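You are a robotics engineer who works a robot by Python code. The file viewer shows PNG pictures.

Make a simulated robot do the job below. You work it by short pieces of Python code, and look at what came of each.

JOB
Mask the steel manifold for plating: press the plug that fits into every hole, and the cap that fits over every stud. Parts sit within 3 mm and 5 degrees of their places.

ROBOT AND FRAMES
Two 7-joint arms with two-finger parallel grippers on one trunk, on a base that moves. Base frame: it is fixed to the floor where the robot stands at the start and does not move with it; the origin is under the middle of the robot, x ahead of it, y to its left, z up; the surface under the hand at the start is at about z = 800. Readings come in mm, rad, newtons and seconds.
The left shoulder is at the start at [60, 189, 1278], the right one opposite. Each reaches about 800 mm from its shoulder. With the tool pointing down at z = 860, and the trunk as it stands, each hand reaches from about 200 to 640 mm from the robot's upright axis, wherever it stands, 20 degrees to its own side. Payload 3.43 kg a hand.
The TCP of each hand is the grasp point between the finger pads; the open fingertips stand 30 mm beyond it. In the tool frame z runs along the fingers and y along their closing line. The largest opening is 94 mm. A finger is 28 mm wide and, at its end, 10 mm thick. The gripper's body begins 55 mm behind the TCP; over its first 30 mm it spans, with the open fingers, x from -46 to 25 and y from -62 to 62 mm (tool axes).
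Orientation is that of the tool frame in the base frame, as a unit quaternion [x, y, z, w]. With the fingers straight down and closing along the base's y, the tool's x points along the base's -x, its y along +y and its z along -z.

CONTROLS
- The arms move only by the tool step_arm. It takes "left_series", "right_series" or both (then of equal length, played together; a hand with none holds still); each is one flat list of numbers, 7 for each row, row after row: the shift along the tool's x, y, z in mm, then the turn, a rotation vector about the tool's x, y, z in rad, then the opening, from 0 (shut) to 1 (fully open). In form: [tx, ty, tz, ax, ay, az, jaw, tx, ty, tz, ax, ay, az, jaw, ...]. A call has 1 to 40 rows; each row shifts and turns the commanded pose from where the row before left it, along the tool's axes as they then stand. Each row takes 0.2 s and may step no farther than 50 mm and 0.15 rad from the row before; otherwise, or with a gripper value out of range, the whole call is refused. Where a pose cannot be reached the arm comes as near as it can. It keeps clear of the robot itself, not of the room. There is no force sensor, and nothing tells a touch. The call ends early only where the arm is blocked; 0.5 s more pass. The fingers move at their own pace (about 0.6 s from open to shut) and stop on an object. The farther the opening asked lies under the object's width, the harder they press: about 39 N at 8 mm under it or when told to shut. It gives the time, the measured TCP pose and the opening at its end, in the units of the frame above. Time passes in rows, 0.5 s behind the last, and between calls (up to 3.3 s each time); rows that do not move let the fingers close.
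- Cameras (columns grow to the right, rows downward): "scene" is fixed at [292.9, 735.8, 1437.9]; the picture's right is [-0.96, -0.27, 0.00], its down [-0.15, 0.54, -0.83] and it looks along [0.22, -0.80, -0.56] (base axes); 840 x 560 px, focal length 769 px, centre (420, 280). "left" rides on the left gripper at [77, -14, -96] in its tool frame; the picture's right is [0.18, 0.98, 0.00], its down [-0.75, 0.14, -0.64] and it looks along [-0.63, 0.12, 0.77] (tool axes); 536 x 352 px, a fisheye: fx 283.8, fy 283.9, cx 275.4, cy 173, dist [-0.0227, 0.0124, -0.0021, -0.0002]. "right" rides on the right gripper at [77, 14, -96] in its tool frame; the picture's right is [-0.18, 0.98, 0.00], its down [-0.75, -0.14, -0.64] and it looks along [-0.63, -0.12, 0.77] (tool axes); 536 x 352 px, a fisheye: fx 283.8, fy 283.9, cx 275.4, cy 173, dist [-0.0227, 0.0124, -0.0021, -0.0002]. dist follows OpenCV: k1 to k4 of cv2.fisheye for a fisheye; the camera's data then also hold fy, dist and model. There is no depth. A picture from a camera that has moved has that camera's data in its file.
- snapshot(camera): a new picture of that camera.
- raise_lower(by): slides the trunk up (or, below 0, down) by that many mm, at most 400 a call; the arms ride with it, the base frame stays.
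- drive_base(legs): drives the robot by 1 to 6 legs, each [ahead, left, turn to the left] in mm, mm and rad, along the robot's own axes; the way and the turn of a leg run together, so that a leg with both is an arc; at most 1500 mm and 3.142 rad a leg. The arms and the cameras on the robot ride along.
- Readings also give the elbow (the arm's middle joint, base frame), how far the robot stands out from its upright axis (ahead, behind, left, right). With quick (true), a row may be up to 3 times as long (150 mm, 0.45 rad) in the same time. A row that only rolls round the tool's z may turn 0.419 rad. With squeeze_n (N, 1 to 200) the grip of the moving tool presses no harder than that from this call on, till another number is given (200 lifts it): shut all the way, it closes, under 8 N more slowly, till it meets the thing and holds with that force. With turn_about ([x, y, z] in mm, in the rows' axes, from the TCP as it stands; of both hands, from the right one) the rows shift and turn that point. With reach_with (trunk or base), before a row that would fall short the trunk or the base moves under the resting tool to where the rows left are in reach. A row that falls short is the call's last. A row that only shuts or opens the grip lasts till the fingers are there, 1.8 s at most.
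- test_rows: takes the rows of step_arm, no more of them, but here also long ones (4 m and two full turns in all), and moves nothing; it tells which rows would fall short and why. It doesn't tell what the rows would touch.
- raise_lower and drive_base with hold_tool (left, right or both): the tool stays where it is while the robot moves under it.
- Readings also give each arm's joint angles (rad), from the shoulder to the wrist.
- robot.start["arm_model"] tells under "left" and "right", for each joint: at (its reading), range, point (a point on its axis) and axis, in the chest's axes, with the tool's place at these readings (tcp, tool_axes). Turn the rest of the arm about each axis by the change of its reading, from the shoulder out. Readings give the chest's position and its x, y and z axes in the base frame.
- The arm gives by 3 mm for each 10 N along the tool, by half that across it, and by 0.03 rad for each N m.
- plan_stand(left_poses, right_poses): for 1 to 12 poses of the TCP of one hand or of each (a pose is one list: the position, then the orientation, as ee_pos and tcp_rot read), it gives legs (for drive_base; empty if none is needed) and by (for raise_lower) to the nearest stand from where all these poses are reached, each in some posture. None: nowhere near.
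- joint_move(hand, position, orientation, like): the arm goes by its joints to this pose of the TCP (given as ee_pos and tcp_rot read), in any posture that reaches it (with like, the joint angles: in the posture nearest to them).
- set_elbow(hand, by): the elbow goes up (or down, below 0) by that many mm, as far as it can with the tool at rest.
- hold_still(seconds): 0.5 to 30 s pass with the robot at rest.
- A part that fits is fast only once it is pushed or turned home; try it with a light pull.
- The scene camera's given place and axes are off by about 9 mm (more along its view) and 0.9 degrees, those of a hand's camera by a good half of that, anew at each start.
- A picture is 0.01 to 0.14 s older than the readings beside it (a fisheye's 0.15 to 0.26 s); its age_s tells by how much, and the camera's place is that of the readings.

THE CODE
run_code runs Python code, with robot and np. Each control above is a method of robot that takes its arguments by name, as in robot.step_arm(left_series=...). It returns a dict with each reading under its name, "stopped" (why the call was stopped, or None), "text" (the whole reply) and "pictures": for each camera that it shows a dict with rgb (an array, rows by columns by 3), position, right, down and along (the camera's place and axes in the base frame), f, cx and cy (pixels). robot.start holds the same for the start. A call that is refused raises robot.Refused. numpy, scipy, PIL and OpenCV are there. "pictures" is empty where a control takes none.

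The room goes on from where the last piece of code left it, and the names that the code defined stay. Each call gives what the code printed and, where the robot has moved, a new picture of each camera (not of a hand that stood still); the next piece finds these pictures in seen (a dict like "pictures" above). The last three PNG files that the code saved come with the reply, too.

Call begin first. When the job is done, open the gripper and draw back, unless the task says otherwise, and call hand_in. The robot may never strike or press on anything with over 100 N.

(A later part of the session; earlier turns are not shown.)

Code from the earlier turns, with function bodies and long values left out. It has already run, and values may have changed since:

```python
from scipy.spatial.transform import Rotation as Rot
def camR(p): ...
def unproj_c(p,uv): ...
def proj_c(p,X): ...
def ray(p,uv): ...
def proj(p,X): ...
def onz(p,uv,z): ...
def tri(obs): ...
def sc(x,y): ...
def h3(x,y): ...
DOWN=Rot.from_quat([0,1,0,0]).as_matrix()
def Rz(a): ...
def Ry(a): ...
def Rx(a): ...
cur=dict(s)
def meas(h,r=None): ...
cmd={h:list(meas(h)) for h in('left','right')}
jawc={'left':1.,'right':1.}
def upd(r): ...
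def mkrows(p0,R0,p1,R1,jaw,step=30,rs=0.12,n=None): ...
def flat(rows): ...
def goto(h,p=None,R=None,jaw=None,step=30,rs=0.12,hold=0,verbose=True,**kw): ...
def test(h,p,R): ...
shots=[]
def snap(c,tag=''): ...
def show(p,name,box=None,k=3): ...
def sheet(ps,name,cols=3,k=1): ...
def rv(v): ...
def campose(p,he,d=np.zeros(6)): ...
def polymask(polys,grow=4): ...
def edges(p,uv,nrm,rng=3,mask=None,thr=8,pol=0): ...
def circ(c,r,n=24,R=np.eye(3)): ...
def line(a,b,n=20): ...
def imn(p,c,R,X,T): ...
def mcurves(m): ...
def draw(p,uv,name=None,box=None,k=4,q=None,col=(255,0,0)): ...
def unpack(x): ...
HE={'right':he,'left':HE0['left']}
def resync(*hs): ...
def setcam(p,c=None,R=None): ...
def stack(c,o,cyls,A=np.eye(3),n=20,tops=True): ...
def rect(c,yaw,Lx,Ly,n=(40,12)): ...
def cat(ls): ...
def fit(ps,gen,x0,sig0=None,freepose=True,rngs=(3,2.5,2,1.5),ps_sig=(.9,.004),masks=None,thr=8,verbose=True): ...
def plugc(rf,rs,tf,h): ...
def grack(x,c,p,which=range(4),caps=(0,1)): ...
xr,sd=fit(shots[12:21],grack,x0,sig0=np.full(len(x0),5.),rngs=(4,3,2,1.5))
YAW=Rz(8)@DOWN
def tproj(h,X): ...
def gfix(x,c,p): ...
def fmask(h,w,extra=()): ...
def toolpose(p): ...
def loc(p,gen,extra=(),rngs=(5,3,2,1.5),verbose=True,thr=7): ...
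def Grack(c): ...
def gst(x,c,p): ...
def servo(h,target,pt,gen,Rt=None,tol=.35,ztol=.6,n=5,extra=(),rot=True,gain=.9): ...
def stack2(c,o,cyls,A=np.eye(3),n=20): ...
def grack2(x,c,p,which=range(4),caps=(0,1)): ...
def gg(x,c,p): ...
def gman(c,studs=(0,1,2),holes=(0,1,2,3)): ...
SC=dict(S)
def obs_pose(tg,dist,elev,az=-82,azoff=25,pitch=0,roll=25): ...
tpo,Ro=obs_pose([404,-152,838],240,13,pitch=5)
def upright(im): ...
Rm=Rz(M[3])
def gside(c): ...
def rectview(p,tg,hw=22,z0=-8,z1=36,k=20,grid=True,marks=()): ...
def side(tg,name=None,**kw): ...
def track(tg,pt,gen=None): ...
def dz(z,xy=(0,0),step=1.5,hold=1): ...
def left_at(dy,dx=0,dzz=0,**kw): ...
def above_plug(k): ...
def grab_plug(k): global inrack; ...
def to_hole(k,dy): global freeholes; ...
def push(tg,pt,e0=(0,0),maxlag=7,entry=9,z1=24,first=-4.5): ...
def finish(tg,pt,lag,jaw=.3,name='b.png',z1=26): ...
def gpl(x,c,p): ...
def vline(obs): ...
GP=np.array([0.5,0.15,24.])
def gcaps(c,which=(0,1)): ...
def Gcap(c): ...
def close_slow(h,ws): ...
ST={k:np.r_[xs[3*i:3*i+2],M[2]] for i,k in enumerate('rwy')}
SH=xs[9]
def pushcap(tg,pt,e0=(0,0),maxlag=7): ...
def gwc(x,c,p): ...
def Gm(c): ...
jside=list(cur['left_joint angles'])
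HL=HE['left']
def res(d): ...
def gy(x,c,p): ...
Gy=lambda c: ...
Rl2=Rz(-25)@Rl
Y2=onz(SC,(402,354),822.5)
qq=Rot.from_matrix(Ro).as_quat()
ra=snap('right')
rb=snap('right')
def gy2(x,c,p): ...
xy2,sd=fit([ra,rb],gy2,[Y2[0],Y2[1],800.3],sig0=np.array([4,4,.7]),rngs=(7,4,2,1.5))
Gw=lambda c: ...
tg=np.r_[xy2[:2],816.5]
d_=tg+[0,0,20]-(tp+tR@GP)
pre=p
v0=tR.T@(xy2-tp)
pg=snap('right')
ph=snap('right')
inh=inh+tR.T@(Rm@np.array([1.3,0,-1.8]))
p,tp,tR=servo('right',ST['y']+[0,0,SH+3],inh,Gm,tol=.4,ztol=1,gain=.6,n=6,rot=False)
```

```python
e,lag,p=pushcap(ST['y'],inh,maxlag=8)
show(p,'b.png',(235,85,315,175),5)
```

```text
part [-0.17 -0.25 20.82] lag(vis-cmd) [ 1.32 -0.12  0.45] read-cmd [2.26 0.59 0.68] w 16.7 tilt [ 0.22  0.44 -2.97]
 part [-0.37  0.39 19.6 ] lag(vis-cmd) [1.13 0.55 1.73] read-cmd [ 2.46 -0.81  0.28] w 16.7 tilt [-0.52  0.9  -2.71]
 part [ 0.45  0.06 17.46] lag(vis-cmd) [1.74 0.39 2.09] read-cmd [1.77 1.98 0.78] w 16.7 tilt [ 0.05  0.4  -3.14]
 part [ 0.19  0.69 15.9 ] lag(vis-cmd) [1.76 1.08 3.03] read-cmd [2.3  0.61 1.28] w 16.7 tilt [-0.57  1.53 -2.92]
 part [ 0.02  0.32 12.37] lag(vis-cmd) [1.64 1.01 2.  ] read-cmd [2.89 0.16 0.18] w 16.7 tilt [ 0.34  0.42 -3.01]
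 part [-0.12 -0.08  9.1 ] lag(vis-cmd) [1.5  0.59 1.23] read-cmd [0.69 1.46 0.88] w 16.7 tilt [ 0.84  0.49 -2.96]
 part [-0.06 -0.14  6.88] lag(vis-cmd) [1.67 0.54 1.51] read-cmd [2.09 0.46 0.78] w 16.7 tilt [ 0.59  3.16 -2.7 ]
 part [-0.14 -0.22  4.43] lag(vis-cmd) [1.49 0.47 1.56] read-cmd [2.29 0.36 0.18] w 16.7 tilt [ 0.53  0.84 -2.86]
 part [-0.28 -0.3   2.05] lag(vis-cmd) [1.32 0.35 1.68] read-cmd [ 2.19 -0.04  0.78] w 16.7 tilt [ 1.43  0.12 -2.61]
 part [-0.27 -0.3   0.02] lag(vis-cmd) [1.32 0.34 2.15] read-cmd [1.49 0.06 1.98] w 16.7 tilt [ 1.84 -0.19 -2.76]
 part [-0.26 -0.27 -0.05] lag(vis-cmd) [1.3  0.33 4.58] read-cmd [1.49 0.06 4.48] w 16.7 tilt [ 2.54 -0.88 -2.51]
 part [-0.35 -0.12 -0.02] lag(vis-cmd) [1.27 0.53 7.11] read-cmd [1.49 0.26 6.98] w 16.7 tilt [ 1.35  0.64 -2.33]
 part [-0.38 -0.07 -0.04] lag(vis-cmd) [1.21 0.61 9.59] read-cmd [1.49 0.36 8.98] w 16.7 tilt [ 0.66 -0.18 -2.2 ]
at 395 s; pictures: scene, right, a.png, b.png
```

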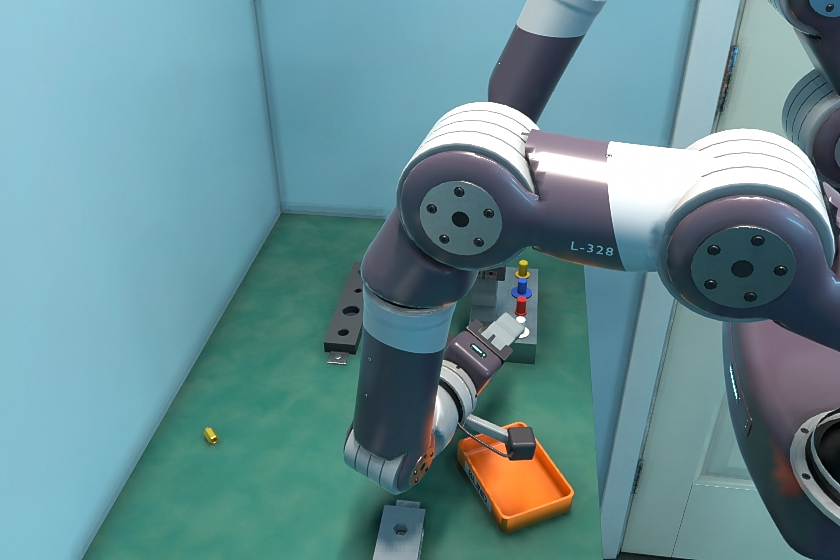

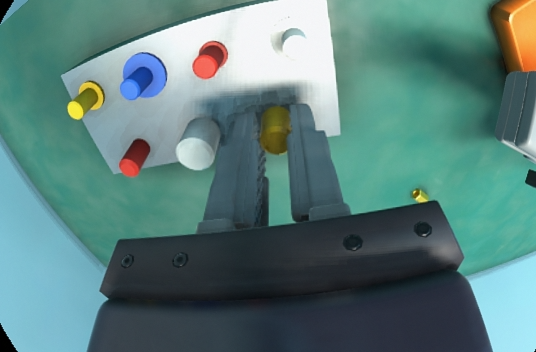

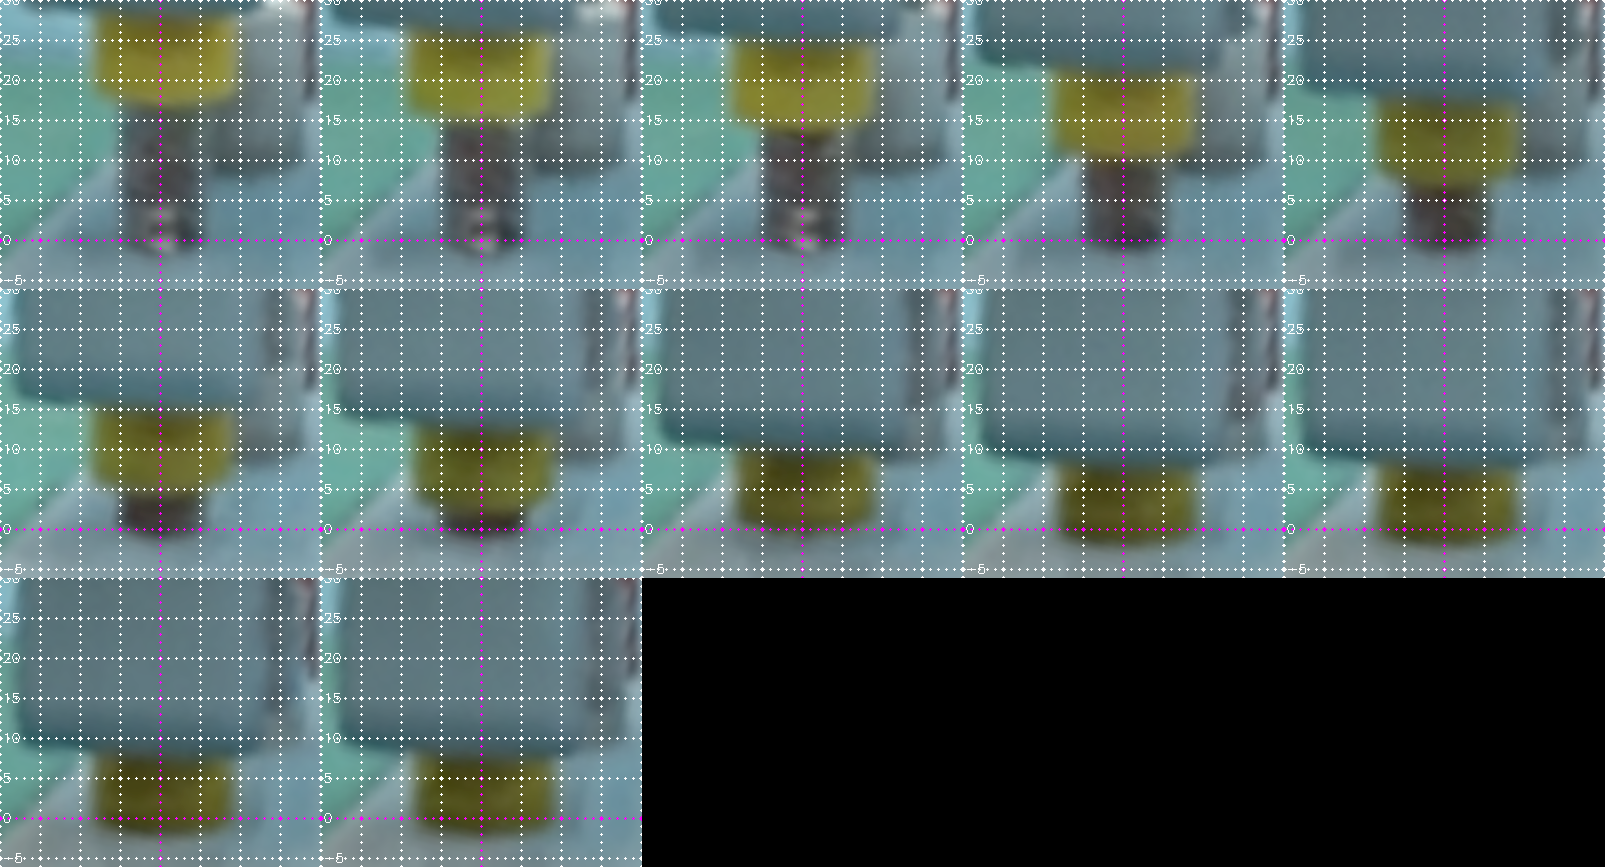

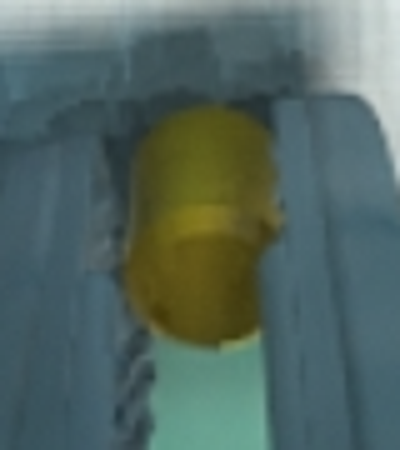

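```python
dz(8.6,step=2); e,lag,p=track(ST['y'],inh)
for i in range(10):
    dz(.5); e,lag,p=track(ST['y'],inh)
    if e[2]>.5: break
```

```text
part [-0.33  0.3  -0.68] lag(vis-cmd) [1.28 0.92 0.35] read-cmd [ 0.79  2.16 -0.72] w 17.0 tilt [ 1.94  0.23 -1.84]
 part [-0.36  0.38 -0.7 ] lag(vis-cmd) [ 1.29  0.91 -0.17] read-cmd [ 0.79  2.16 -1.22] w 17.0 tilt [ 4.26  1.02 -1.78]
 part [-0.34  0.37 -0.69] lag(vis-cmd) [ 1.3   0.92 -0.66] read-cmd [ 0.79  2.16 -1.72] w 17.0 tilt [ 3.89  0.86 -2.02]
 part [-0.31  0.38 -0.65] lag(vis-cmd) [ 1.31  0.93 -1.13] read-cmd [ 0.89  2.16 -2.22] w 17.0 tilt [ 3.62  0.37 -2.12]
 part [-0.28  0.36 -0.61] lag(vis-cmd) [ 1.31  0.92 -1.59] read-cmd [ 0.79  2.16 -2.72] w 17.0 tilt [ 3.57 -0.23 -2.04]
 part [-0.25  0.35 -0.59] lag(vis-cmd) [ 1.31  0.91 -2.06] read-cmd [ 0.89  2.16 -3.22] w 17.0 tilt [ 3.39 -0.84 -2.05]
 part [-0.09 -0.29  2.98] lag(vis-cmd) [1.51 0.32 1.01] read-cmd [3.19 0.56 1.08] w 17.0 tilt [ 2.35  0.07 -2.93]
at 399 s; pictures: scene, right
```

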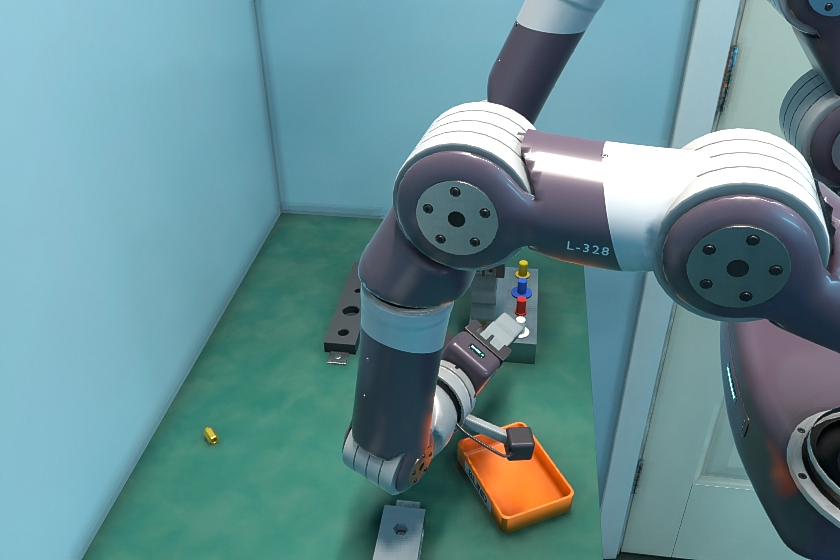

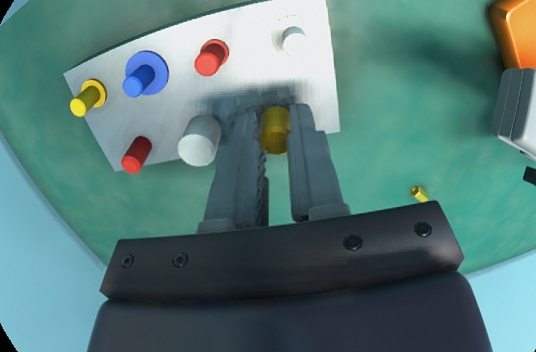

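```python
R_=[z for z in shots if z['cam']=='right']; pa,pb,pc=R_[-8],R_[-7],R_[-1]
ims=[]
for d_ in(-3,-2.5,-2.5,-2):
    dz(d_); e,lag,p=track(ST['y'],inh); ims.append(side(ST['y'],k=12,z1=16,z0=-6,hw=16))
dz(lag[2]-1,step=2); e,lag,p=track(ST['y'],inh)
for i in range(2):
    dz(1.0); e,lag,p=track(ST['y'],inh)
sheet(ims,'a.png',4)
sheet([draw(q,None,box=(240,90,310,170),k=6) for q in(pa,pb,pc,p)],'b.png',4)
```

```text
part [ 0.13 -0.14  1.23] lag(vis-cmd) [1.78 0.53 2.26] read-cmd [1.49 1.56 0.58] w 17.0 tilt [ 0.86  1.17 -2.9 ]
 part [ 0.04 -0.19 -0.68] lag(vis-cmd) [1.67 0.46 2.85] read-cmd [ 1.99 -0.54  2.58] w 17.0 tilt [ 1.51  0.59 -2.81]
 part [ 0.06 -0.16 -0.72] lag(vis-cmd) [1.63 0.49 5.31] read-cmd [ 1.99 -0.54  5.08] w 17.0 tilt [ 1.5  -0.82 -2.74]
 part [ 0.15 -0.12 -0.76] lag(vis-cmd) [1.72 0.52 7.27] read-cmd [ 2.09 -0.44  6.98] w 17.0 tilt [ 1.48 -0.86 -2.91]
 part [ 0.25 -0.06 -0.69] lag(vis-cmd) [1.91 0.6  1.07] read-cmd [ 2.89 -0.04  2.01] w 17.0 tilt [ 1.2   1.55 -2.86]
 part [ 0.05 -0.19  0.53] lag(vis-cmd) [1.71 0.49 1.29] read-cmd [ 2.89 -0.04  1.21] w 17.0 tilt [ 0.8   1.39 -2.68]
 part [-0.01 -0.2   0.92] lag(vis-cmd) [1.62 0.45 0.67] read-cmd [0.69 0.36 2.31] w 17.0 tilt [ 1.36  0.7  -2.63]
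at 404 s; pictures: scene, a.png, b.png
```

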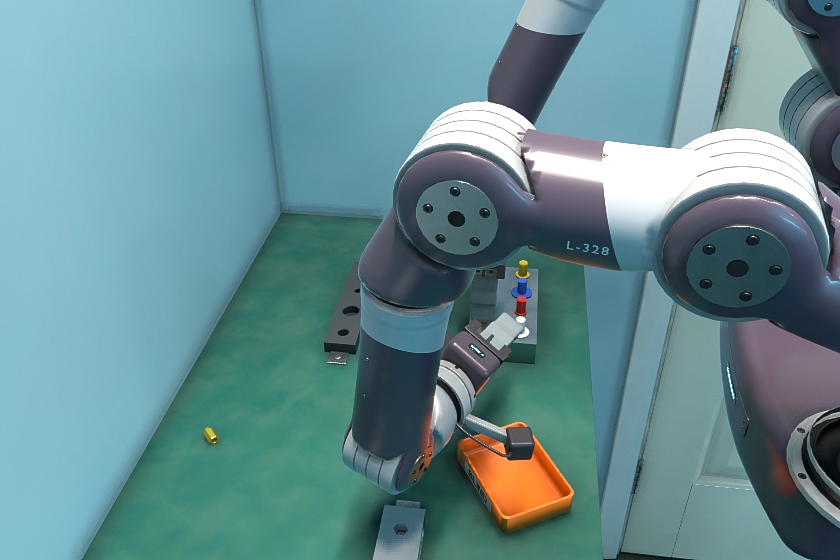

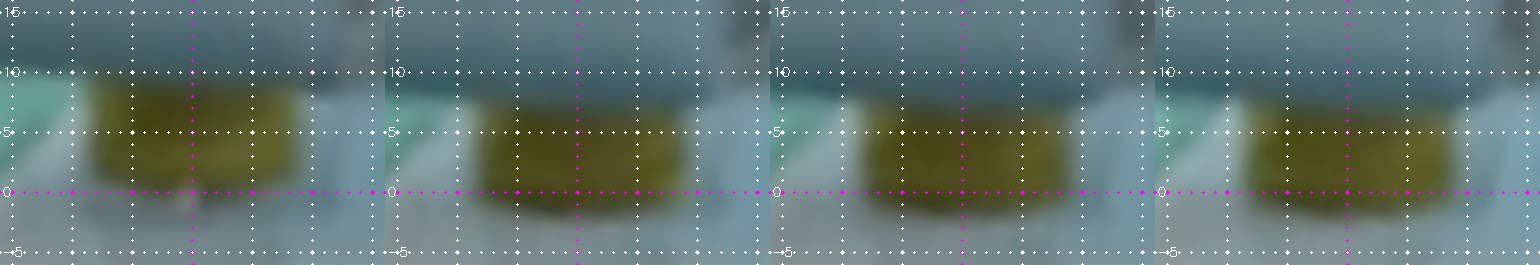

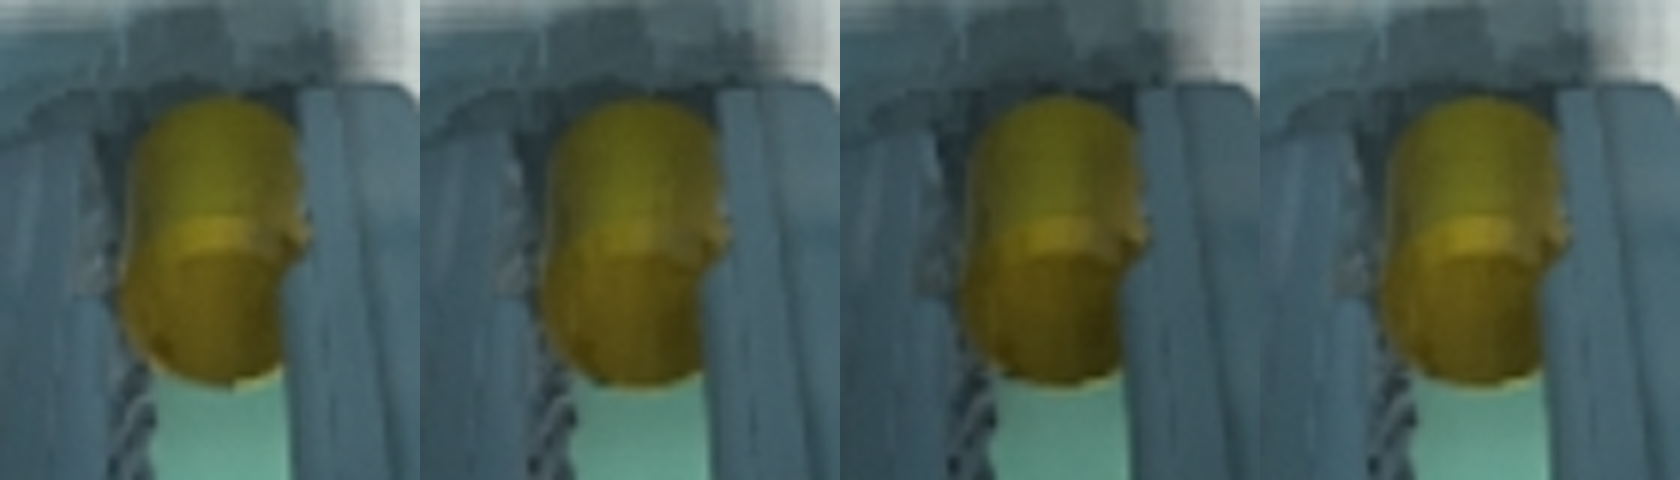

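```python
def press_to(tg,pt,L,dwell=1.0):
    e,lag,p=track(tg,pt)
    for i in range(8):
        if lag[2]>L-.6: break
        dz(-min(3,L-lag[2])); e,lag,p=track(tg,pt)
    upd(robot.hold_still(seconds=dwell)); print(' dwell'); e,lag,p=track(tg,pt)
    return e,lag
def pull_to(tg,pt,lag,base,amount):
    dz(lag[2]-base,step=2); e0,lag,p=track(tg,pt); e=e0
    for i in range(6):
        if lag[2]<base-amount+.2 or e[2]>e0[2]+.4: break
        dz(min(.7,lag[2]-(base-amount))); e,lag,p=track(tg,pt)
    print('HELD' if e[2]<e0[2]+.4 else 'LOOSE'); return e,lag
e,lag=press_to(ST['y'],inh,10.2,2.0)
e,lag=pull_to(ST['y'],inh,lag,1.2,1.8)
```

```text
part [-0.01 -0.2   0.92] lag(vis-cmd) [1.62 0.45 0.68] read-cmd [0.69 0.36 2.31] w 17.0 tilt [ 1.41  0.64 -2.63]
 part [-0.06 -0.23  0.95] lag(vis-cmd) [1.55 0.43 3.71] read-cmd [ 1.29 -0.14  1.61] w 17.0 tilt [ 1.07  0.39 -2.78]
 part [-0.04 -0.24 -0.76] lag(vis-cmd) [1.54 0.41 5.  ] read-cmd [ 1.29 -0.14  4.51] w 17.0 tilt [ 1.54 -0.56 -2.62]
 part [ 0.04 -0.18 -0.85] lag(vis-cmd) [1.58 0.49 7.9 ] read-cmd [ 1.39 -0.04  7.41] w 17.0 tilt [ 0.98 -1.41 -2.11]
 part [ 0.33 -0.12 -1.06] lag(vis-cmd) [ 1.84  0.57 10.  ] read-cmd [2.19 0.36 9.81] w 17.0 tilt [ 0.45 -2.01 -1.59]
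 dwell
 part [ 0.57  0.07 -1.99] lag(vis-cmd) [1.91 0.71 9.06] read-cmd [2.29 0.46 9.31] w 16.9 tilt [ 1.46 -6.07 -0.83]
 part [ 0.18  0.66 -1.44] lag(vis-cmd) [1.72 1.34 1.75] read-cmd [1.79 0.46 2.15] w 16.9 tilt [ 0.74 -1.48 -1.01]
 part [-0.17 -0.05 -1.12] lag(vis-cmd) [1.37 0.63 1.37] read-cmd [ 2.19 -0.04  2.45] w 16.9 tilt [ 0.79 -1.46 -1.15]
 part [-0.2  -0.13  0.11] lag(vis-cmd) [1.35 0.55 1.91] read-cmd [ 2.19 -0.04  1.75] w 16.9 tilt [ 0.73 -1.34 -1.03]
LOOSE
at 412 s; pictures: scene
```

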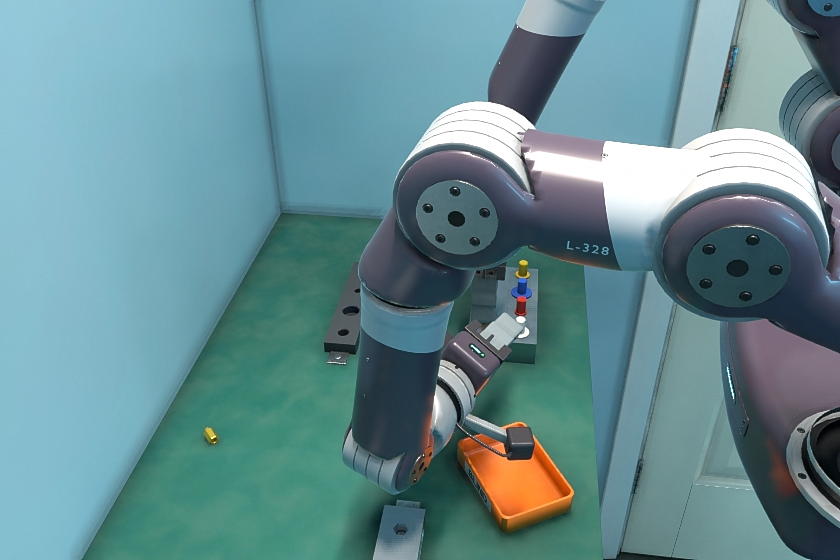

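```python
def tr2(tg,pt):
    p=snap('right'); tp,tR=loc(p,Gm,verbose=False); e=tp+tR@pt-tg
    print('t',cur['time_s'],'cmd z %.2f'%cmd['right'][0][2],'part',e,'lag %.2f'%(tp-cmd['right'][0])[2],'read z',p['tp'][2],'w',p['w'],'chest z',cur['chest position'][2]); return e,tp-cmd['right'][0],p
for d_ in [.5]*8+[-.5]*7:
    dz(d_,hold=2); e,lag,p=tr2(ST['y'],inh)
side(ST['y'],'a.png',z0=-6,z1=20,k=18);
```

```text
t 412.2 cmd z 872.45 part [-0.18 -0.21  0.4 ] lag 1.69 read z 874.0 w 16.9 chest z 1110.3
t 412.9 cmd z 872.95 part [-0.1  -0.24  1.59] lag 2.39 read z 874.9 w 16.9 chest z 1110.3
t 413.6 cmd z 873.45 part [-0.15 -0.25  1.62] lag 1.92 read z 874.8 w 16.9 chest z 1110.3
t 414.3 cmd z 873.95 part [-0.16 -0.25  1.59] lag 1.39 read z 874.8 w 16.9 chest z 1110.3
t 415.0 cmd z 874.45 part [ 0.27 -0.15  2.65] lag 1.94 read z 876.5 w 16.9 chest z 1110.3
t 415.7 cmd z 874.95 part [ 0.06 -0.25  2.38] lag 1.18 read z 876.5 w 16.9 chest z 1110.3
t 416.4 cmd z 875.45 part [ 0.07 -0.26  2.37] lag 0.67 read z 876.4 w 16.9 chest z 1110.3
t 417.1 cmd z 875.95 part [-0.01 -0.26  3.53] lag 1.33 read z 876.8 w 16.9 chest z 1110.3
t 417.8 cmd z 875.45 part [0.36 0.59 2.66] lag 0.95 read z 876.4 w 16.9 chest z 1110.3
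t 418.5 cmd z 874.95 part [0.26 0.24 1.99] lag 0.79 read z 875.4 w 16.9 chest z 1110.3
t 419.2 cmd z 874.45 part [0.27 0.   2.08] lag 1.37 read z 875.5 w 16.9 chest z 1110.3
t 419.9 cmd z 873.95 part [ 0.22 -0.16  1.21] lag 1.01 read z 875.1 w 16.9 chest z 1110.3
t 420.6 cmd z 873.45 part [ 0.2  -0.16  1.24] lag 1.53 read z 875.1 w 16.9 chest z 1110.3
t 421.3 cmd z 872.95 part [ 0.11 -0.23  0.49] lag 1.28 read z 874.3 w 16.9 chest z 1110.3
t 422.0 cmd z 872.45 part [ 0.12 -0.24  0.41] lag 1.71 read z 874.3 w 16.9 chest z 1110.3
at 422 s; pictures: scene, a.png
```

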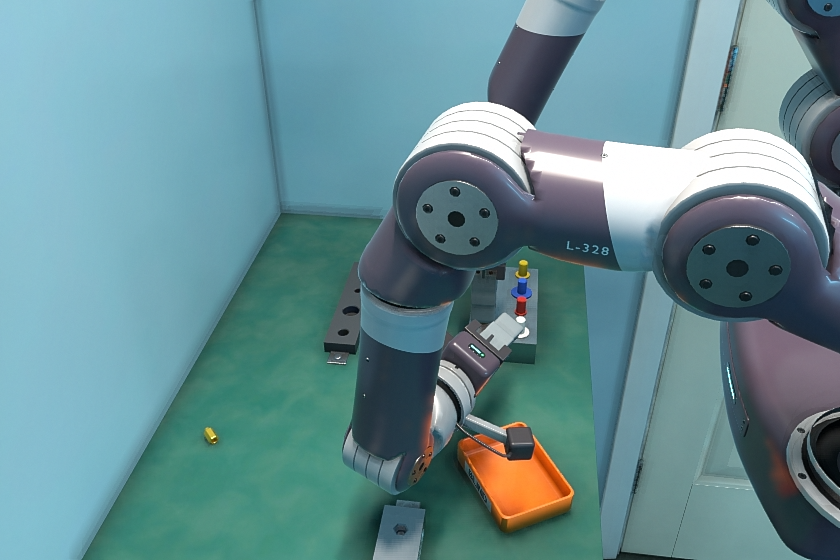

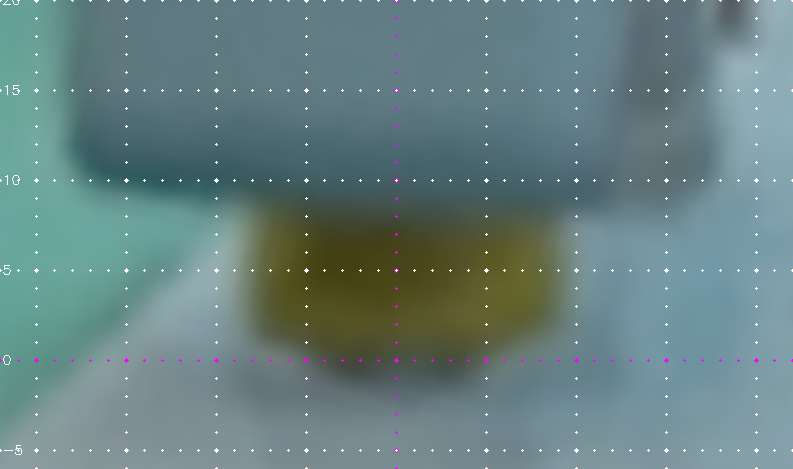

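```python
R_=[z for z in shots if z['cam']=='right']
k=[i for i,z in enumerate(R_) if abs((toolpose(z)[0]-z['cmd'][0])[2]-3.71)<.02 and i>len(R_)-40]; print(k,len(R_))
for i in k: print([ (np.abs(R_[j]['rgb'].astype(float)-R_[j+1]['rgb']).mean().round(2),R_[j+1]['age_s']) for j in range(i-2,i+2)])
dz(21,step=4,hold=2); e,lag,p=tr2(ST['y'],inh)
inh=inh+[0,0,-1.5]
side(ST['y'],'a.png',z0=-4,z1=40,k=16)
p,tp,tR=servo('right',ST['y']+[0,0,SH+3],inh,Gm,tol=.4,ztol=1,gain=.6,n=4,rot=False)
side(ST['y'],'b.png',z0=-4,z1=40,k=16)
draw(p,proj(p,stack(p['c'],tp+tR@inh,[(8.9,0,22.3)],n=32)[0]),'c.png',(235,85,315,175),8);
```

```text
Traceback (most recent call last):
  File "code66", line 3, in <module>
    k=[i for i,z in enumerate(R_) if abs((toolpose(z)[0]-z['cmd'][0])[2]-3.71)<.02 and i>len(R_)-40]; print(k,len(R_))
                                          ~~~~~~~~^^^
  File "code17", line 12, in toolpose
    he=HE[p['cam']]; tR=p['R']@he[1].T; return p['c']-tR@he[0],tR
                        ~^^^^^
KeyError: 'R'
at 422 s; pictures: none, as the robot has not moved
```

```python
R_=[z for z in shots if z['cam']=='right'][-40:]
k=[i for i,z in enumerate(R_) if 'R' in z and abs((toolpose(z)[0]-z['cmd'][0])[2]-3.71)<.02]; print(k,len(R_))
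for i in k: print([ (np.abs(R_[j]['rgb'].astype(float)-R_[j+1]['rgb']).mean().round(2),R_[j+1]['age_s'],R_[j+1]['tp'][2]) for j in range(i-3,i+3)])
dz(21,step=4,hold=2); e,lag,p=tr2(ST['y'],inh)
inh=inh+[0,0,-1.5]
p,tp,tR=servo('right',ST['y']+[0,0,SH+3],inh,Gm,tol=.4,ztol=1,gain=.6,n=4,rot=False)
side(ST['y'],'b.png',z0=-4,z1=40,k=16)
draw(p,proj(p,stack(p['c'],tp+tR@inh,[(8.9,0,22.3)],n=32)[0]),'c.png',(235,85,315,175),8);
```

```text
[17] 40
[(np.float64(2.3), 0.237, np.float64(876.3)), (np.float64(1.36), 0.237, np.float64(876.3)), (np.float64(1.89), 0.24, np.float64(872.6)), (np.float64(4.91), 0.242, np.float64(872.5)), (np.float64(1.68), 0.228, np.float64(872.4)), (np.float64(1.4), 0.247, np.float64(872.5))]
t 423.8 cmd z 893.45 part [ 0.14  0.21 21.47] lag 1.76 read z 894.4 w 16.9 chest z 1110.3
 servo 0 err [-0.14 -0.21 -1.69] rot [0.22 2.6  1.37] vis-read [-0.76  0.67  0.81] read-cmd [2.39 0.26 0.95] n 235
 servo 1 err [-0.55  0.54 -0.7 ] rot [0.09 1.53 1.16] vis-read [-1.21 -1.19 -0.08] read-cmd [3.37 1.48 1.86] n 237
 servo 2 err [-0.56  0.53 -0.75] rot [0.   1.85 1.12] vis-read [-1.21 -1.17 -0.03] read-cmd [3.7  1.16 2.28] n 236
 servo 3 err [-0.18 -0.22  0.12] rot [-0.27  2.02  1.02] vis-read [-0.9  -0.34  0.51] read-cmd [3.34 0.74 1.33] n 235
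at 426 s; pictures: scene, right, b.png, c.png
```

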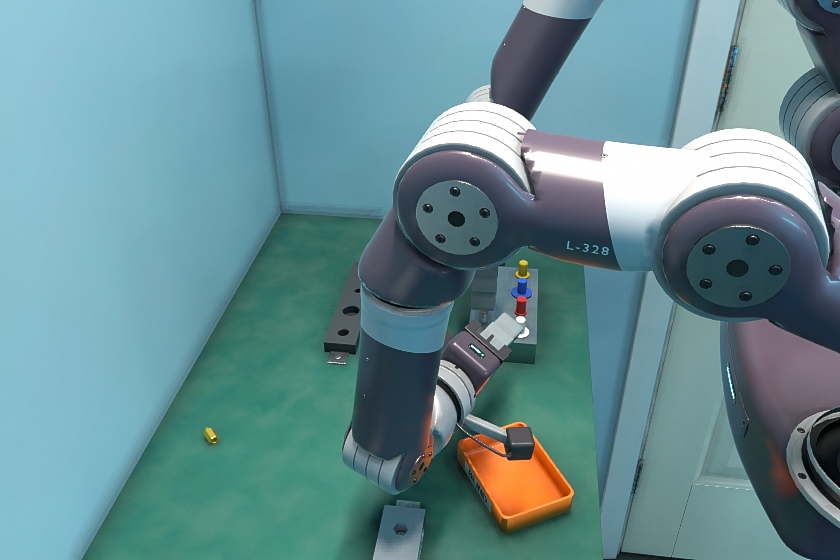

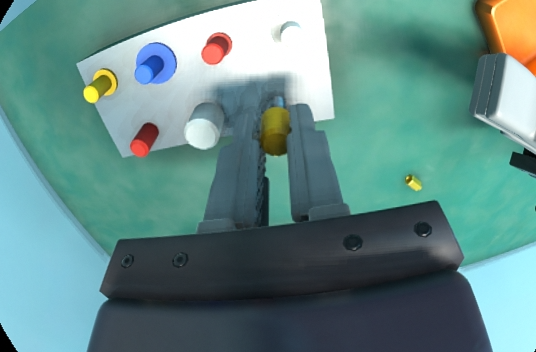

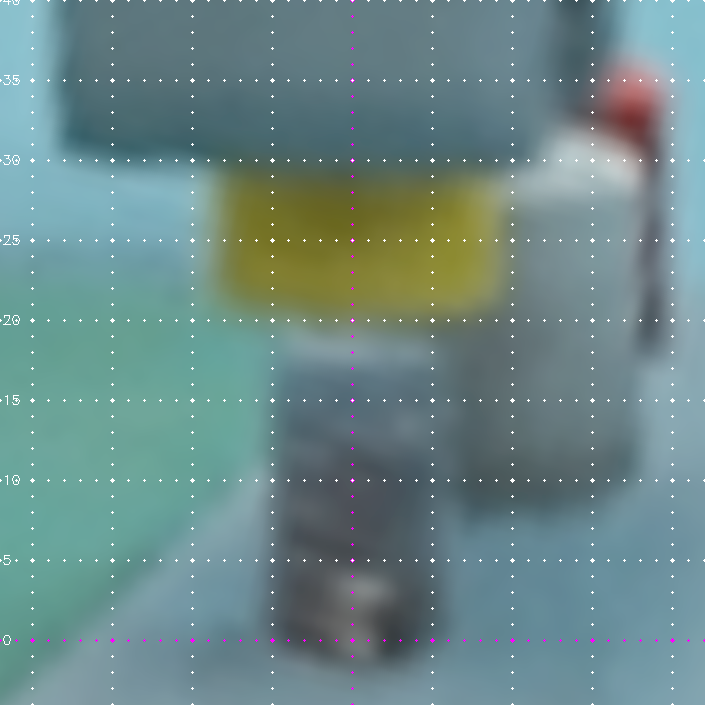

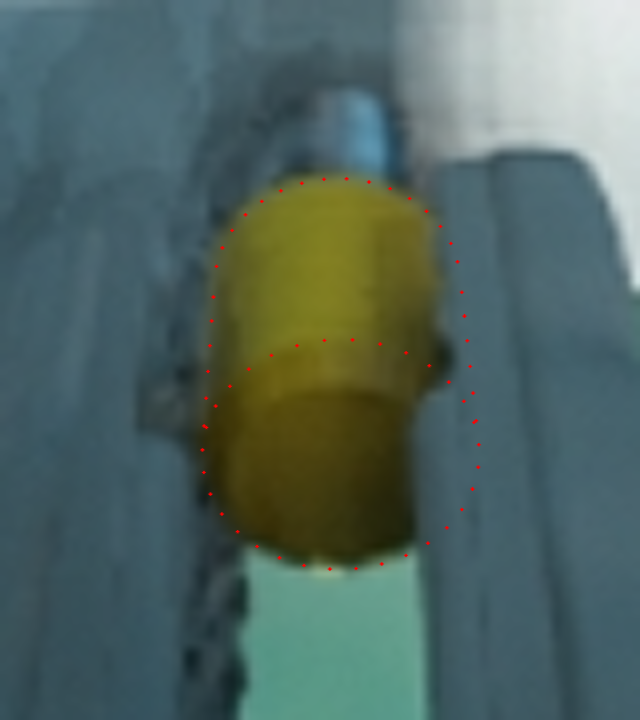

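```python
for d_ in [-3,-3,-3,-3,-3]+[-1]*8+[-2]*3:
    dz(d_,hold=2); e,lag,p=tr2(ST['y'],inh)
    if lag[2]>9 or (e[2]>12 and lag[2]>5): break
if e[2]<2: e,lag=pull_to(ST['y'],inh,lag,1.6,1.8)
```

```text
t 426.8 cmd z 888.57 part [-0.72  0.27 18.69] lag 2.36 read z 890.8 w 16.9 chest z 1110.3
t 427.7 cmd z 885.57 part [-0.42  0.02 15.45] lag 2.12 read z 888.2 w 16.9 chest z 1110.3
t 428.6 cmd z 882.57 part [-0.46  0.33 12.42] lag 2.10 read z 883.9 w 16.9 chest z 1110.3
t 429.5 cmd z 879.57 part [-0.42  0.65  9.79] lag 2.46 read z 880.5 w 16.9 chest z 1110.3
t 430.4 cmd z 876.57 part [-0.4   0.06  5.67] lag 1.34 read z 876.8 w 16.9 chest z 1110.2
t 431.7 cmd z 875.57 part [-0.49  0.63  5.02] lag 1.69 read z 877.4 w 16.9 chest z 1110.2
t 432.4 cmd z 874.57 part [-0.6   0.68  5.13] lag 2.80 read z 877.0 w 16.9 chest z 1110.3
t 433.1 cmd z 873.57 part [-0.56  0.79  4.12] lag 2.79 read z 876.0 w 16.9 chest z 1110.2
t 433.8 cmd z 872.57 part [-0.63  0.73  2.9 ] lag 2.57 read z 875.2 w 16.9 chest z 1110.3
t 434.5 cmd z 871.57 part [-0.52  0.8   2.04] lag 2.72 read z 873.6 w 16.9 chest z 1110.3
t 435.2 cmd z 870.57 part [-0.4   0.89  1.36] lag 3.03 read z 872.9 w 16.9 chest z 1110.3
t 435.9 cmd z 869.57 part [-0.47  0.85 -0.36] lag 2.31 read z 872.1 w 16.9 chest z 1110.3
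t 436.6 cmd z 868.57 part [-0.44  0.84 -0.4 ] lag 3.27 read z 872.1 w 16.9 chest z 1110.3
t 437.5 cmd z 866.57 part [-0.35  0.73 -0.42] lag 5.25 read z 872.1 w 16.9 chest z 1109.4
t 438.4 cmd z 864.57 part [-0.25  0.6  -0.39] lag 7.28 read z 872.2 w 16.6 chest z 1109.4
t 439.3 cmd z 862.57 part [-0.3   0.57 -0.4 ] lag 9.27 read z 872.1 w 16.6 chest z 1109.3
 part [-0.08  0.33 -0.31] lag(vis-cmd) [2.13 0.51 1.7 ] read-cmd [1.94 0.24 1.96] w 16.6 tilt [ 0.26 -3.5  -0.33]
 part [-0.1   0.36 -0.31] lag(vis-cmd) [2.11 0.52 0.99] read-cmd [ 2.94 -0.06  1.56] w 16.6 tilt [ 0.92 -3.42 -0.52]
 part [-0.1   0.36 -0.31] lag(vis-cmd) [2.11 0.51 0.29] read-cmd [ 2.94 -0.06  0.86] w 16.6 tilt [ 1.03 -3.58 -0.8 ]
 part [-0.11  0.37 -0.3 ] lag(vis-cmd) [ 2.08  0.56 -0.19] read-cmd [2.94 0.04 0.37] w 16.6 tilt [ 0.2  -3.78 -0.97]
HELD
at 442 s; pictures: scene, right
```

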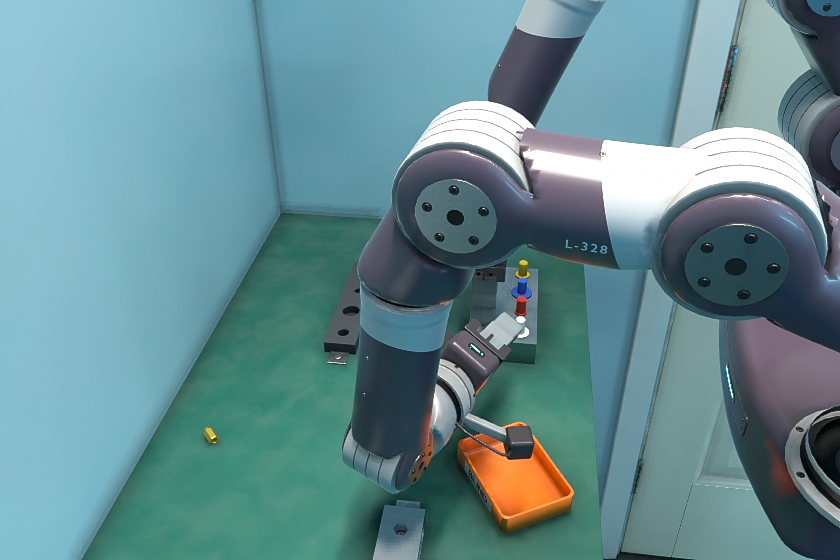

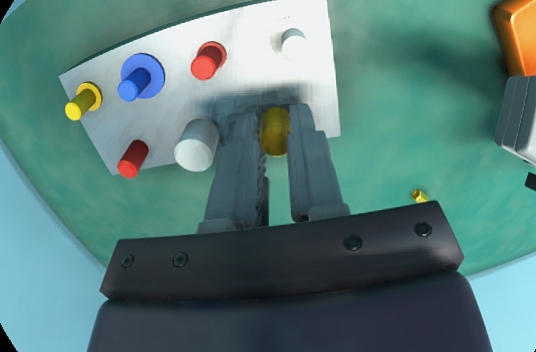

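```python
dz(-2.4,step=1.2); e,lag,p=tr2(ST['y'],inh)
def open_slow(h,ws):
    upd(robot.step_arm(**{h+'_series':flat([[0]*6+[w/94] for w in ws])})); jawc[h]=ws[-1]/94
open_slow('right',[10,14,18,23,30,30,30])
dz(35,step=7,hold=2)
side(ST['y'],'b.png',z1=30,k=14)
cmd['right'][0]=cmd['right'][0]+[2.1,.5,1.6]
def Gm2(c): return cat([Gm(c)]+[stack(c,ST[k],[(r_,0,22.3)],n=24) for k,r_ in (('r',6.8),('w',10.85),('y',8.9))])
goto('right',ST['w']+[0,0,15.5+25]-YAW@GP,YAW,jaw=.38,step=15,hold=2)
left_at(70)
p,tp,tR=servo('right',ST['w']+[0,0,15.5+22],GP,Gm,tol=.6,ztol=1,gain=.7,n=3)
dz(-22,step=5,hold=2)
p,tp,tR=servo('right',ST['w']+[0,0,15.5],GP,Gm,tol=.4,ztol=.8,gain=.6,n=5,rot=False)
draw(p,proj(p,stack(p['c'],ST['w'],[(10.85,0,22.3)],n=32)[0]),'a.png',(170,60,390,190),6);
```

```text
t 442.6 cmd z 869.73 part [-0.13  0.36 -0.29] lag 2.23 read z 872.5 w 16.6 chest z 1110.2
right meas [441.5 -83.8 896.2] err [-0.82 -0.16 -0.26] rot err(mrad) [0.   0.   0.42] w 35.8
left meas [404.1  37.1 902.4] err [-1.47 -1.54 -1.  ] rot err(mrad) [-1.92  2.34  1.24] w 0.0
 servo 0 err [ 0.82  0.75 -3.02] rot [ 0.74  0.51 -0.84] vis-read [-0.01 -0.67  0.28] read-cmd [-0.82 -0.06 -0.26] n 214
 servo 1 err [ 0.14 -0.36 -1.01] rot [ 0.43 -0.26 -0.19] vis-read [-0.01  0.43  0.17] read-cmd [-0.7  -0.58 -0.04] n 214
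 servo 2 err [ 0.52 -0.52 -0.18] rot [ 0.61  0.93 -0.33] vis-read [-0.62  0.59 -0.76] read-cmd [-0.6  -0.33  0.77] n 224
 servo 3 err [-0.29 -0.39  0.85] rot [ 0.94  0.27 -0.62] vis-read [-0.29 -0.32 -0.29] read-cmd [-0.46  0.83 -0.61] n 219
 servo 0 err [-0.65 -0.06  0.31] rot [ 0.54  0.34 -0.28] vis-read [-0.44 -0.26 -0.95] read-cmd [0.04 0.43 0.59] n 235
 servo 1 err [-0.27 -0.    0.21] rot [ 0.82  0.26 -0.49] vis-read [-0.61 -0.32 -0.85] read-cmd [0.22 0.47 0.4 ] n 235
at 453 s; pictures: scene, right, left, b.png, a.png
```

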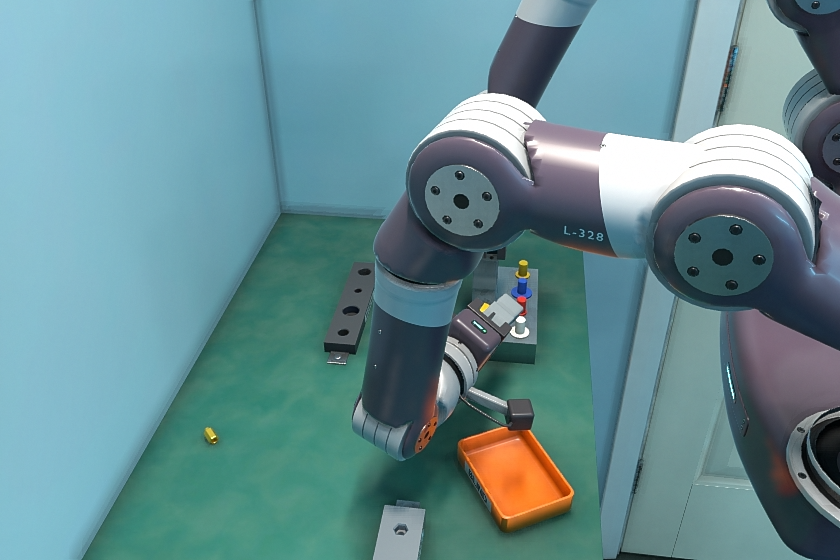

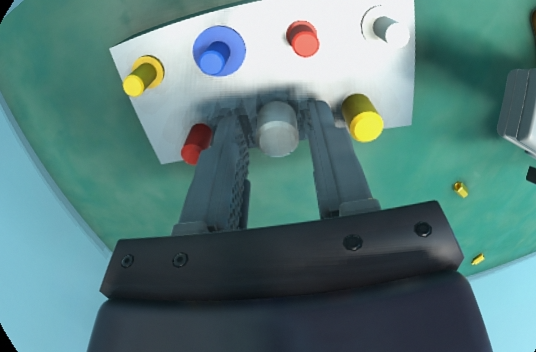

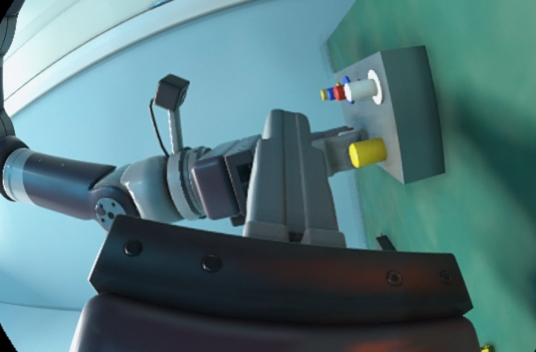

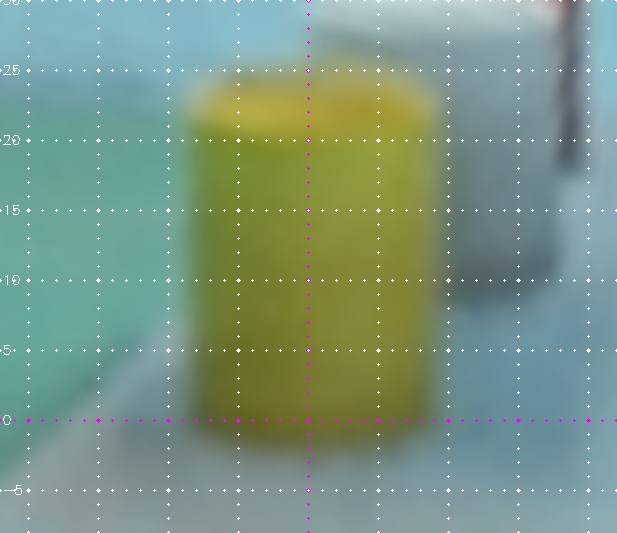

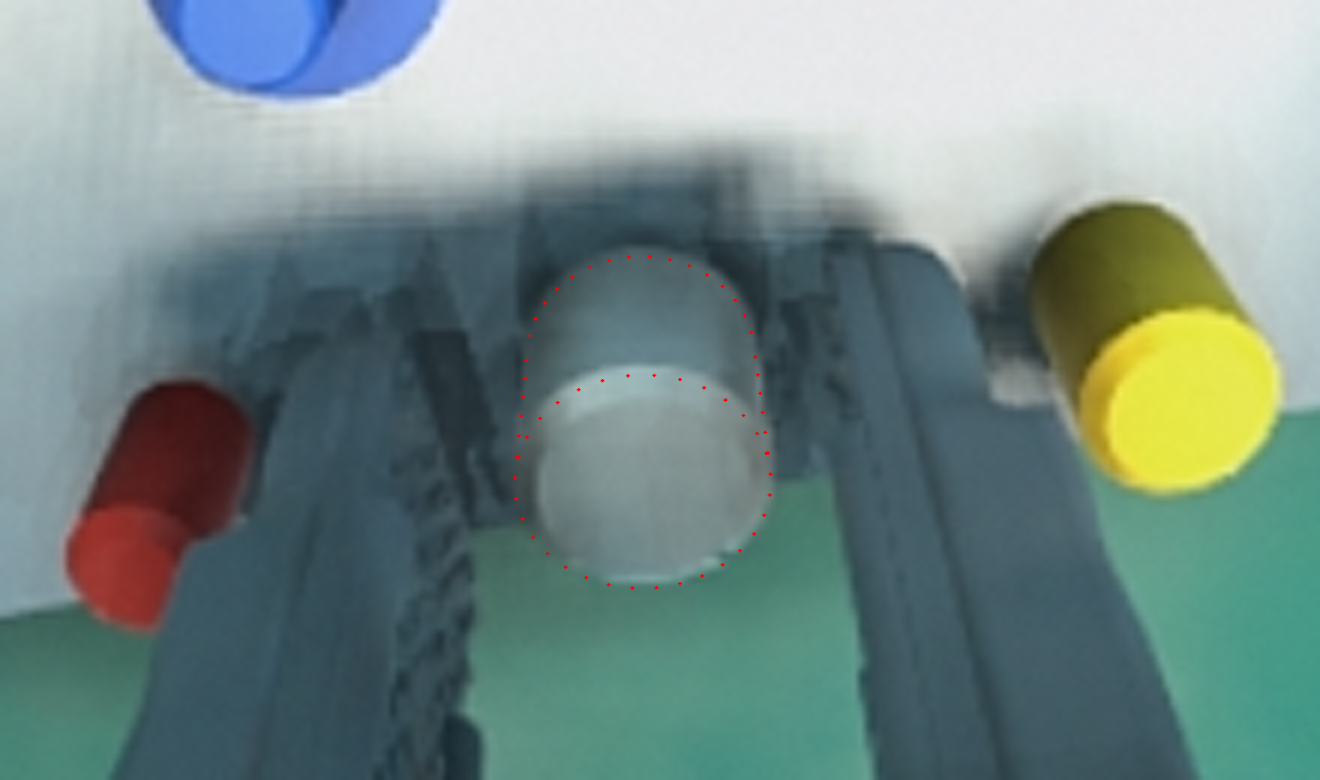

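```python
close_slow('right',[30,26,23,21,18,13])
p=snap('right'); tp,tR=loc(p,Gm); inh=tR.T@(ST['w']-tp); print(inh)
for d_ in [.7]*4:
    dz(d_,hold=2); e,lag,p=tr2(ST['w'],inh)
    if lag[2]<-1.6: break
draw(p,proj(p,stack(p['c'],ST['w']+e,[(10.85,0,22.3)],n=32)[0]),'a.png',(235,85,315,175),8);
```

```text
width 21.0
 vision tool [441.76 -83.25 871.53] vs reading [-0.54  0.25  0.33] rot vs YAW [-4.04 -1.31  1.15] n 233
[ 0.02 -0.15 39.57]
t 455.8 cmd z 872.40 part [-0.02  0.01 -0.02] lag -0.88 read z 871.2 w 21.0 chest z 1109.0
t 456.5 cmd z 873.10 part [-0.04 -0.01 -0.03] lag -1.59 read z 871.2 w 21.0 chest z 1110.0
t 457.2 cmd z 873.80 part [-0.06 -0.01 -0.  ] lag -2.26 read z 871.2 w 21.0 chest z 1110.0
at 457 s; pictures: scene, right, a.png
```

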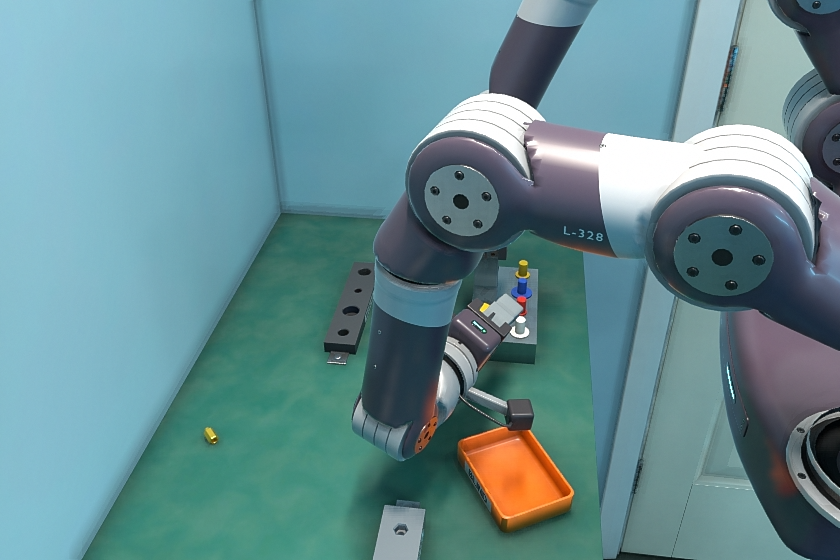

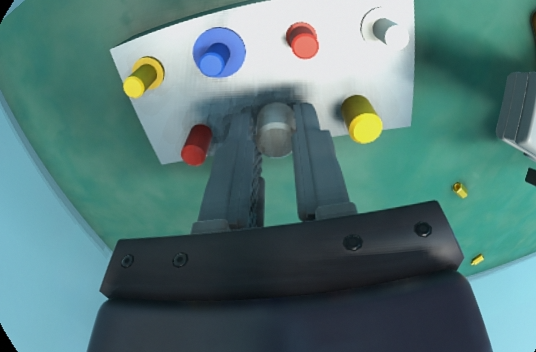

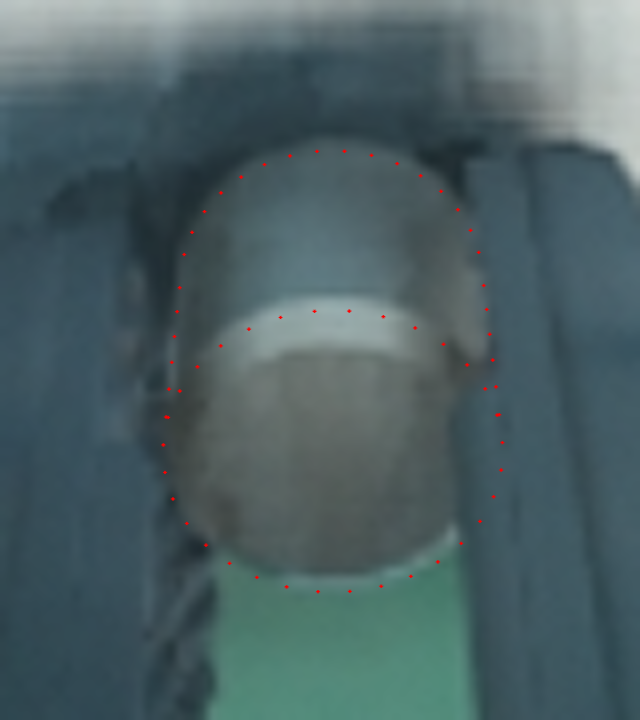

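```python
dz(-2.3,step=1.2); e,lag,p=tr2(ST['w'],inh)
open_slow('right',[14,18,22,27,34,34,34])
dz(28,step=7,hold=2)
goto('right',ST['r']+[0,0,15.5+25]-YAW@GP,YAW,jaw=.3,step=15,hold=2)
p,tp,tR=servo('right',ST['r']+[0,0,15.5+22],GP,Gm,tol=.6,ztol=1,gain=.7,n=3)
dz(-22,step=5,hold=2)
p,tp,tR=servo('right',ST['r']+[0,0,15.5],GP,Gm,tol=.35,ztol=.8,gain=.6,n=5,rot=False)
draw(p,np.vstack([proj(p,stack(p['c'],ST[k],[(r_,0,22.3)],n=32)[0]) for k,r_ in (('r',6.8),('w',10.85),('y',8.9))]),'a.png',(200,60,460,190),6)
close_slow('right',[22,18,15,13,10,6])
p=snap('right'); tp,tR=loc(p,Gm); inh=tR.T@(ST['r']-tp); print(inh,(tp-cmd['right'][0]))
for d_ in [.6]*4:
    dz(d_,hold=2); e,lag,p=tr2(ST['r'],inh)
    if lag[2]<-1.5: break
```

```text
t 457.9 cmd z 871.50 part [-0.09  0.    0.01] lag 0.05 read z 871.2 w 21.0 chest z 1110.3
right meas [ 445.9 -129.1  896.1] err [-2.65  0.42 -0.36] rot err(mrad) [-1.86 -2.14  2.56] w 27.7
 servo 0 err [ 2.07 -0.54 -2.33] rot [ 2.59  5.   -1.55] vis-read [ 0.46  0.19 -0.31] read-cmd [-2.65  0.42 -0.36] n 229
 servo 1 err [-0.46  0.27 -2.06] rot [ 5.92  4.95 -0.84] vis-read [-1.31 -0.64  0.42] read-cmd [0.11 0.94 0.28] n 217
 servo 2 err [ 0.03 -0.35 -0.15] rot [-1.94  2.54  7.71] vis-read [-0.34  1.18  0.01] read-cmd [-1.05 -0.54  0.22] n 219
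 servo 0 err [-0.83 -0.67 -0.48] rot [0.09 0.83 3.6 ] vis-read [-0.34  0.65 -0.26] read-cmd [-0.15  0.36  0.82] n 228
 servo 1 err [ 0.65 -0.31  0.5 ] rot [0.22 0.8  3.62] vis-read [-1.32  0.7  -0.44] read-cmd [-0.15  0.36  0.31] n 228
 servo 2 err [ 0.05  0.34 -0.03] rot [0.45 1.49 3.75] vis-read [-0.84  0.05  0.19] read-cmd [-0.44  0.55 -0.09] n 224
width 12.5
 vision tool [ 449.02 -129.17  871.68] vs reading [ 0.02  0.63 -0.12] rot vs YAW [ 1.78  1.41 -5.24] n 229
[ 0.97 -0.21 39.72] [-0.72  1.27  0.29]
t 469.9 cmd z 871.99 part [0.02 0.11 0.01] lag -0.30 read z 871.7 w 12.5 chest z 1110.2
t 470.6 cmd z 872.59 part [-0.07  0.05 -0.  ] lag -0.92 read z 871.7 w 12.5 chest z 1110.8
t 471.3 cmd z 873.19 part [-0.05  0.07  0.02] lag -1.49 read z 871.8 w 12.5 chest z 1110.8
t 472.0 cmd z 873.79 part [-0.05  0.1   0.13] lag -1.98 read z 871.9 w 12.5 chest z 1110.8
at 472 s; pictures: scene, right, a.png
```

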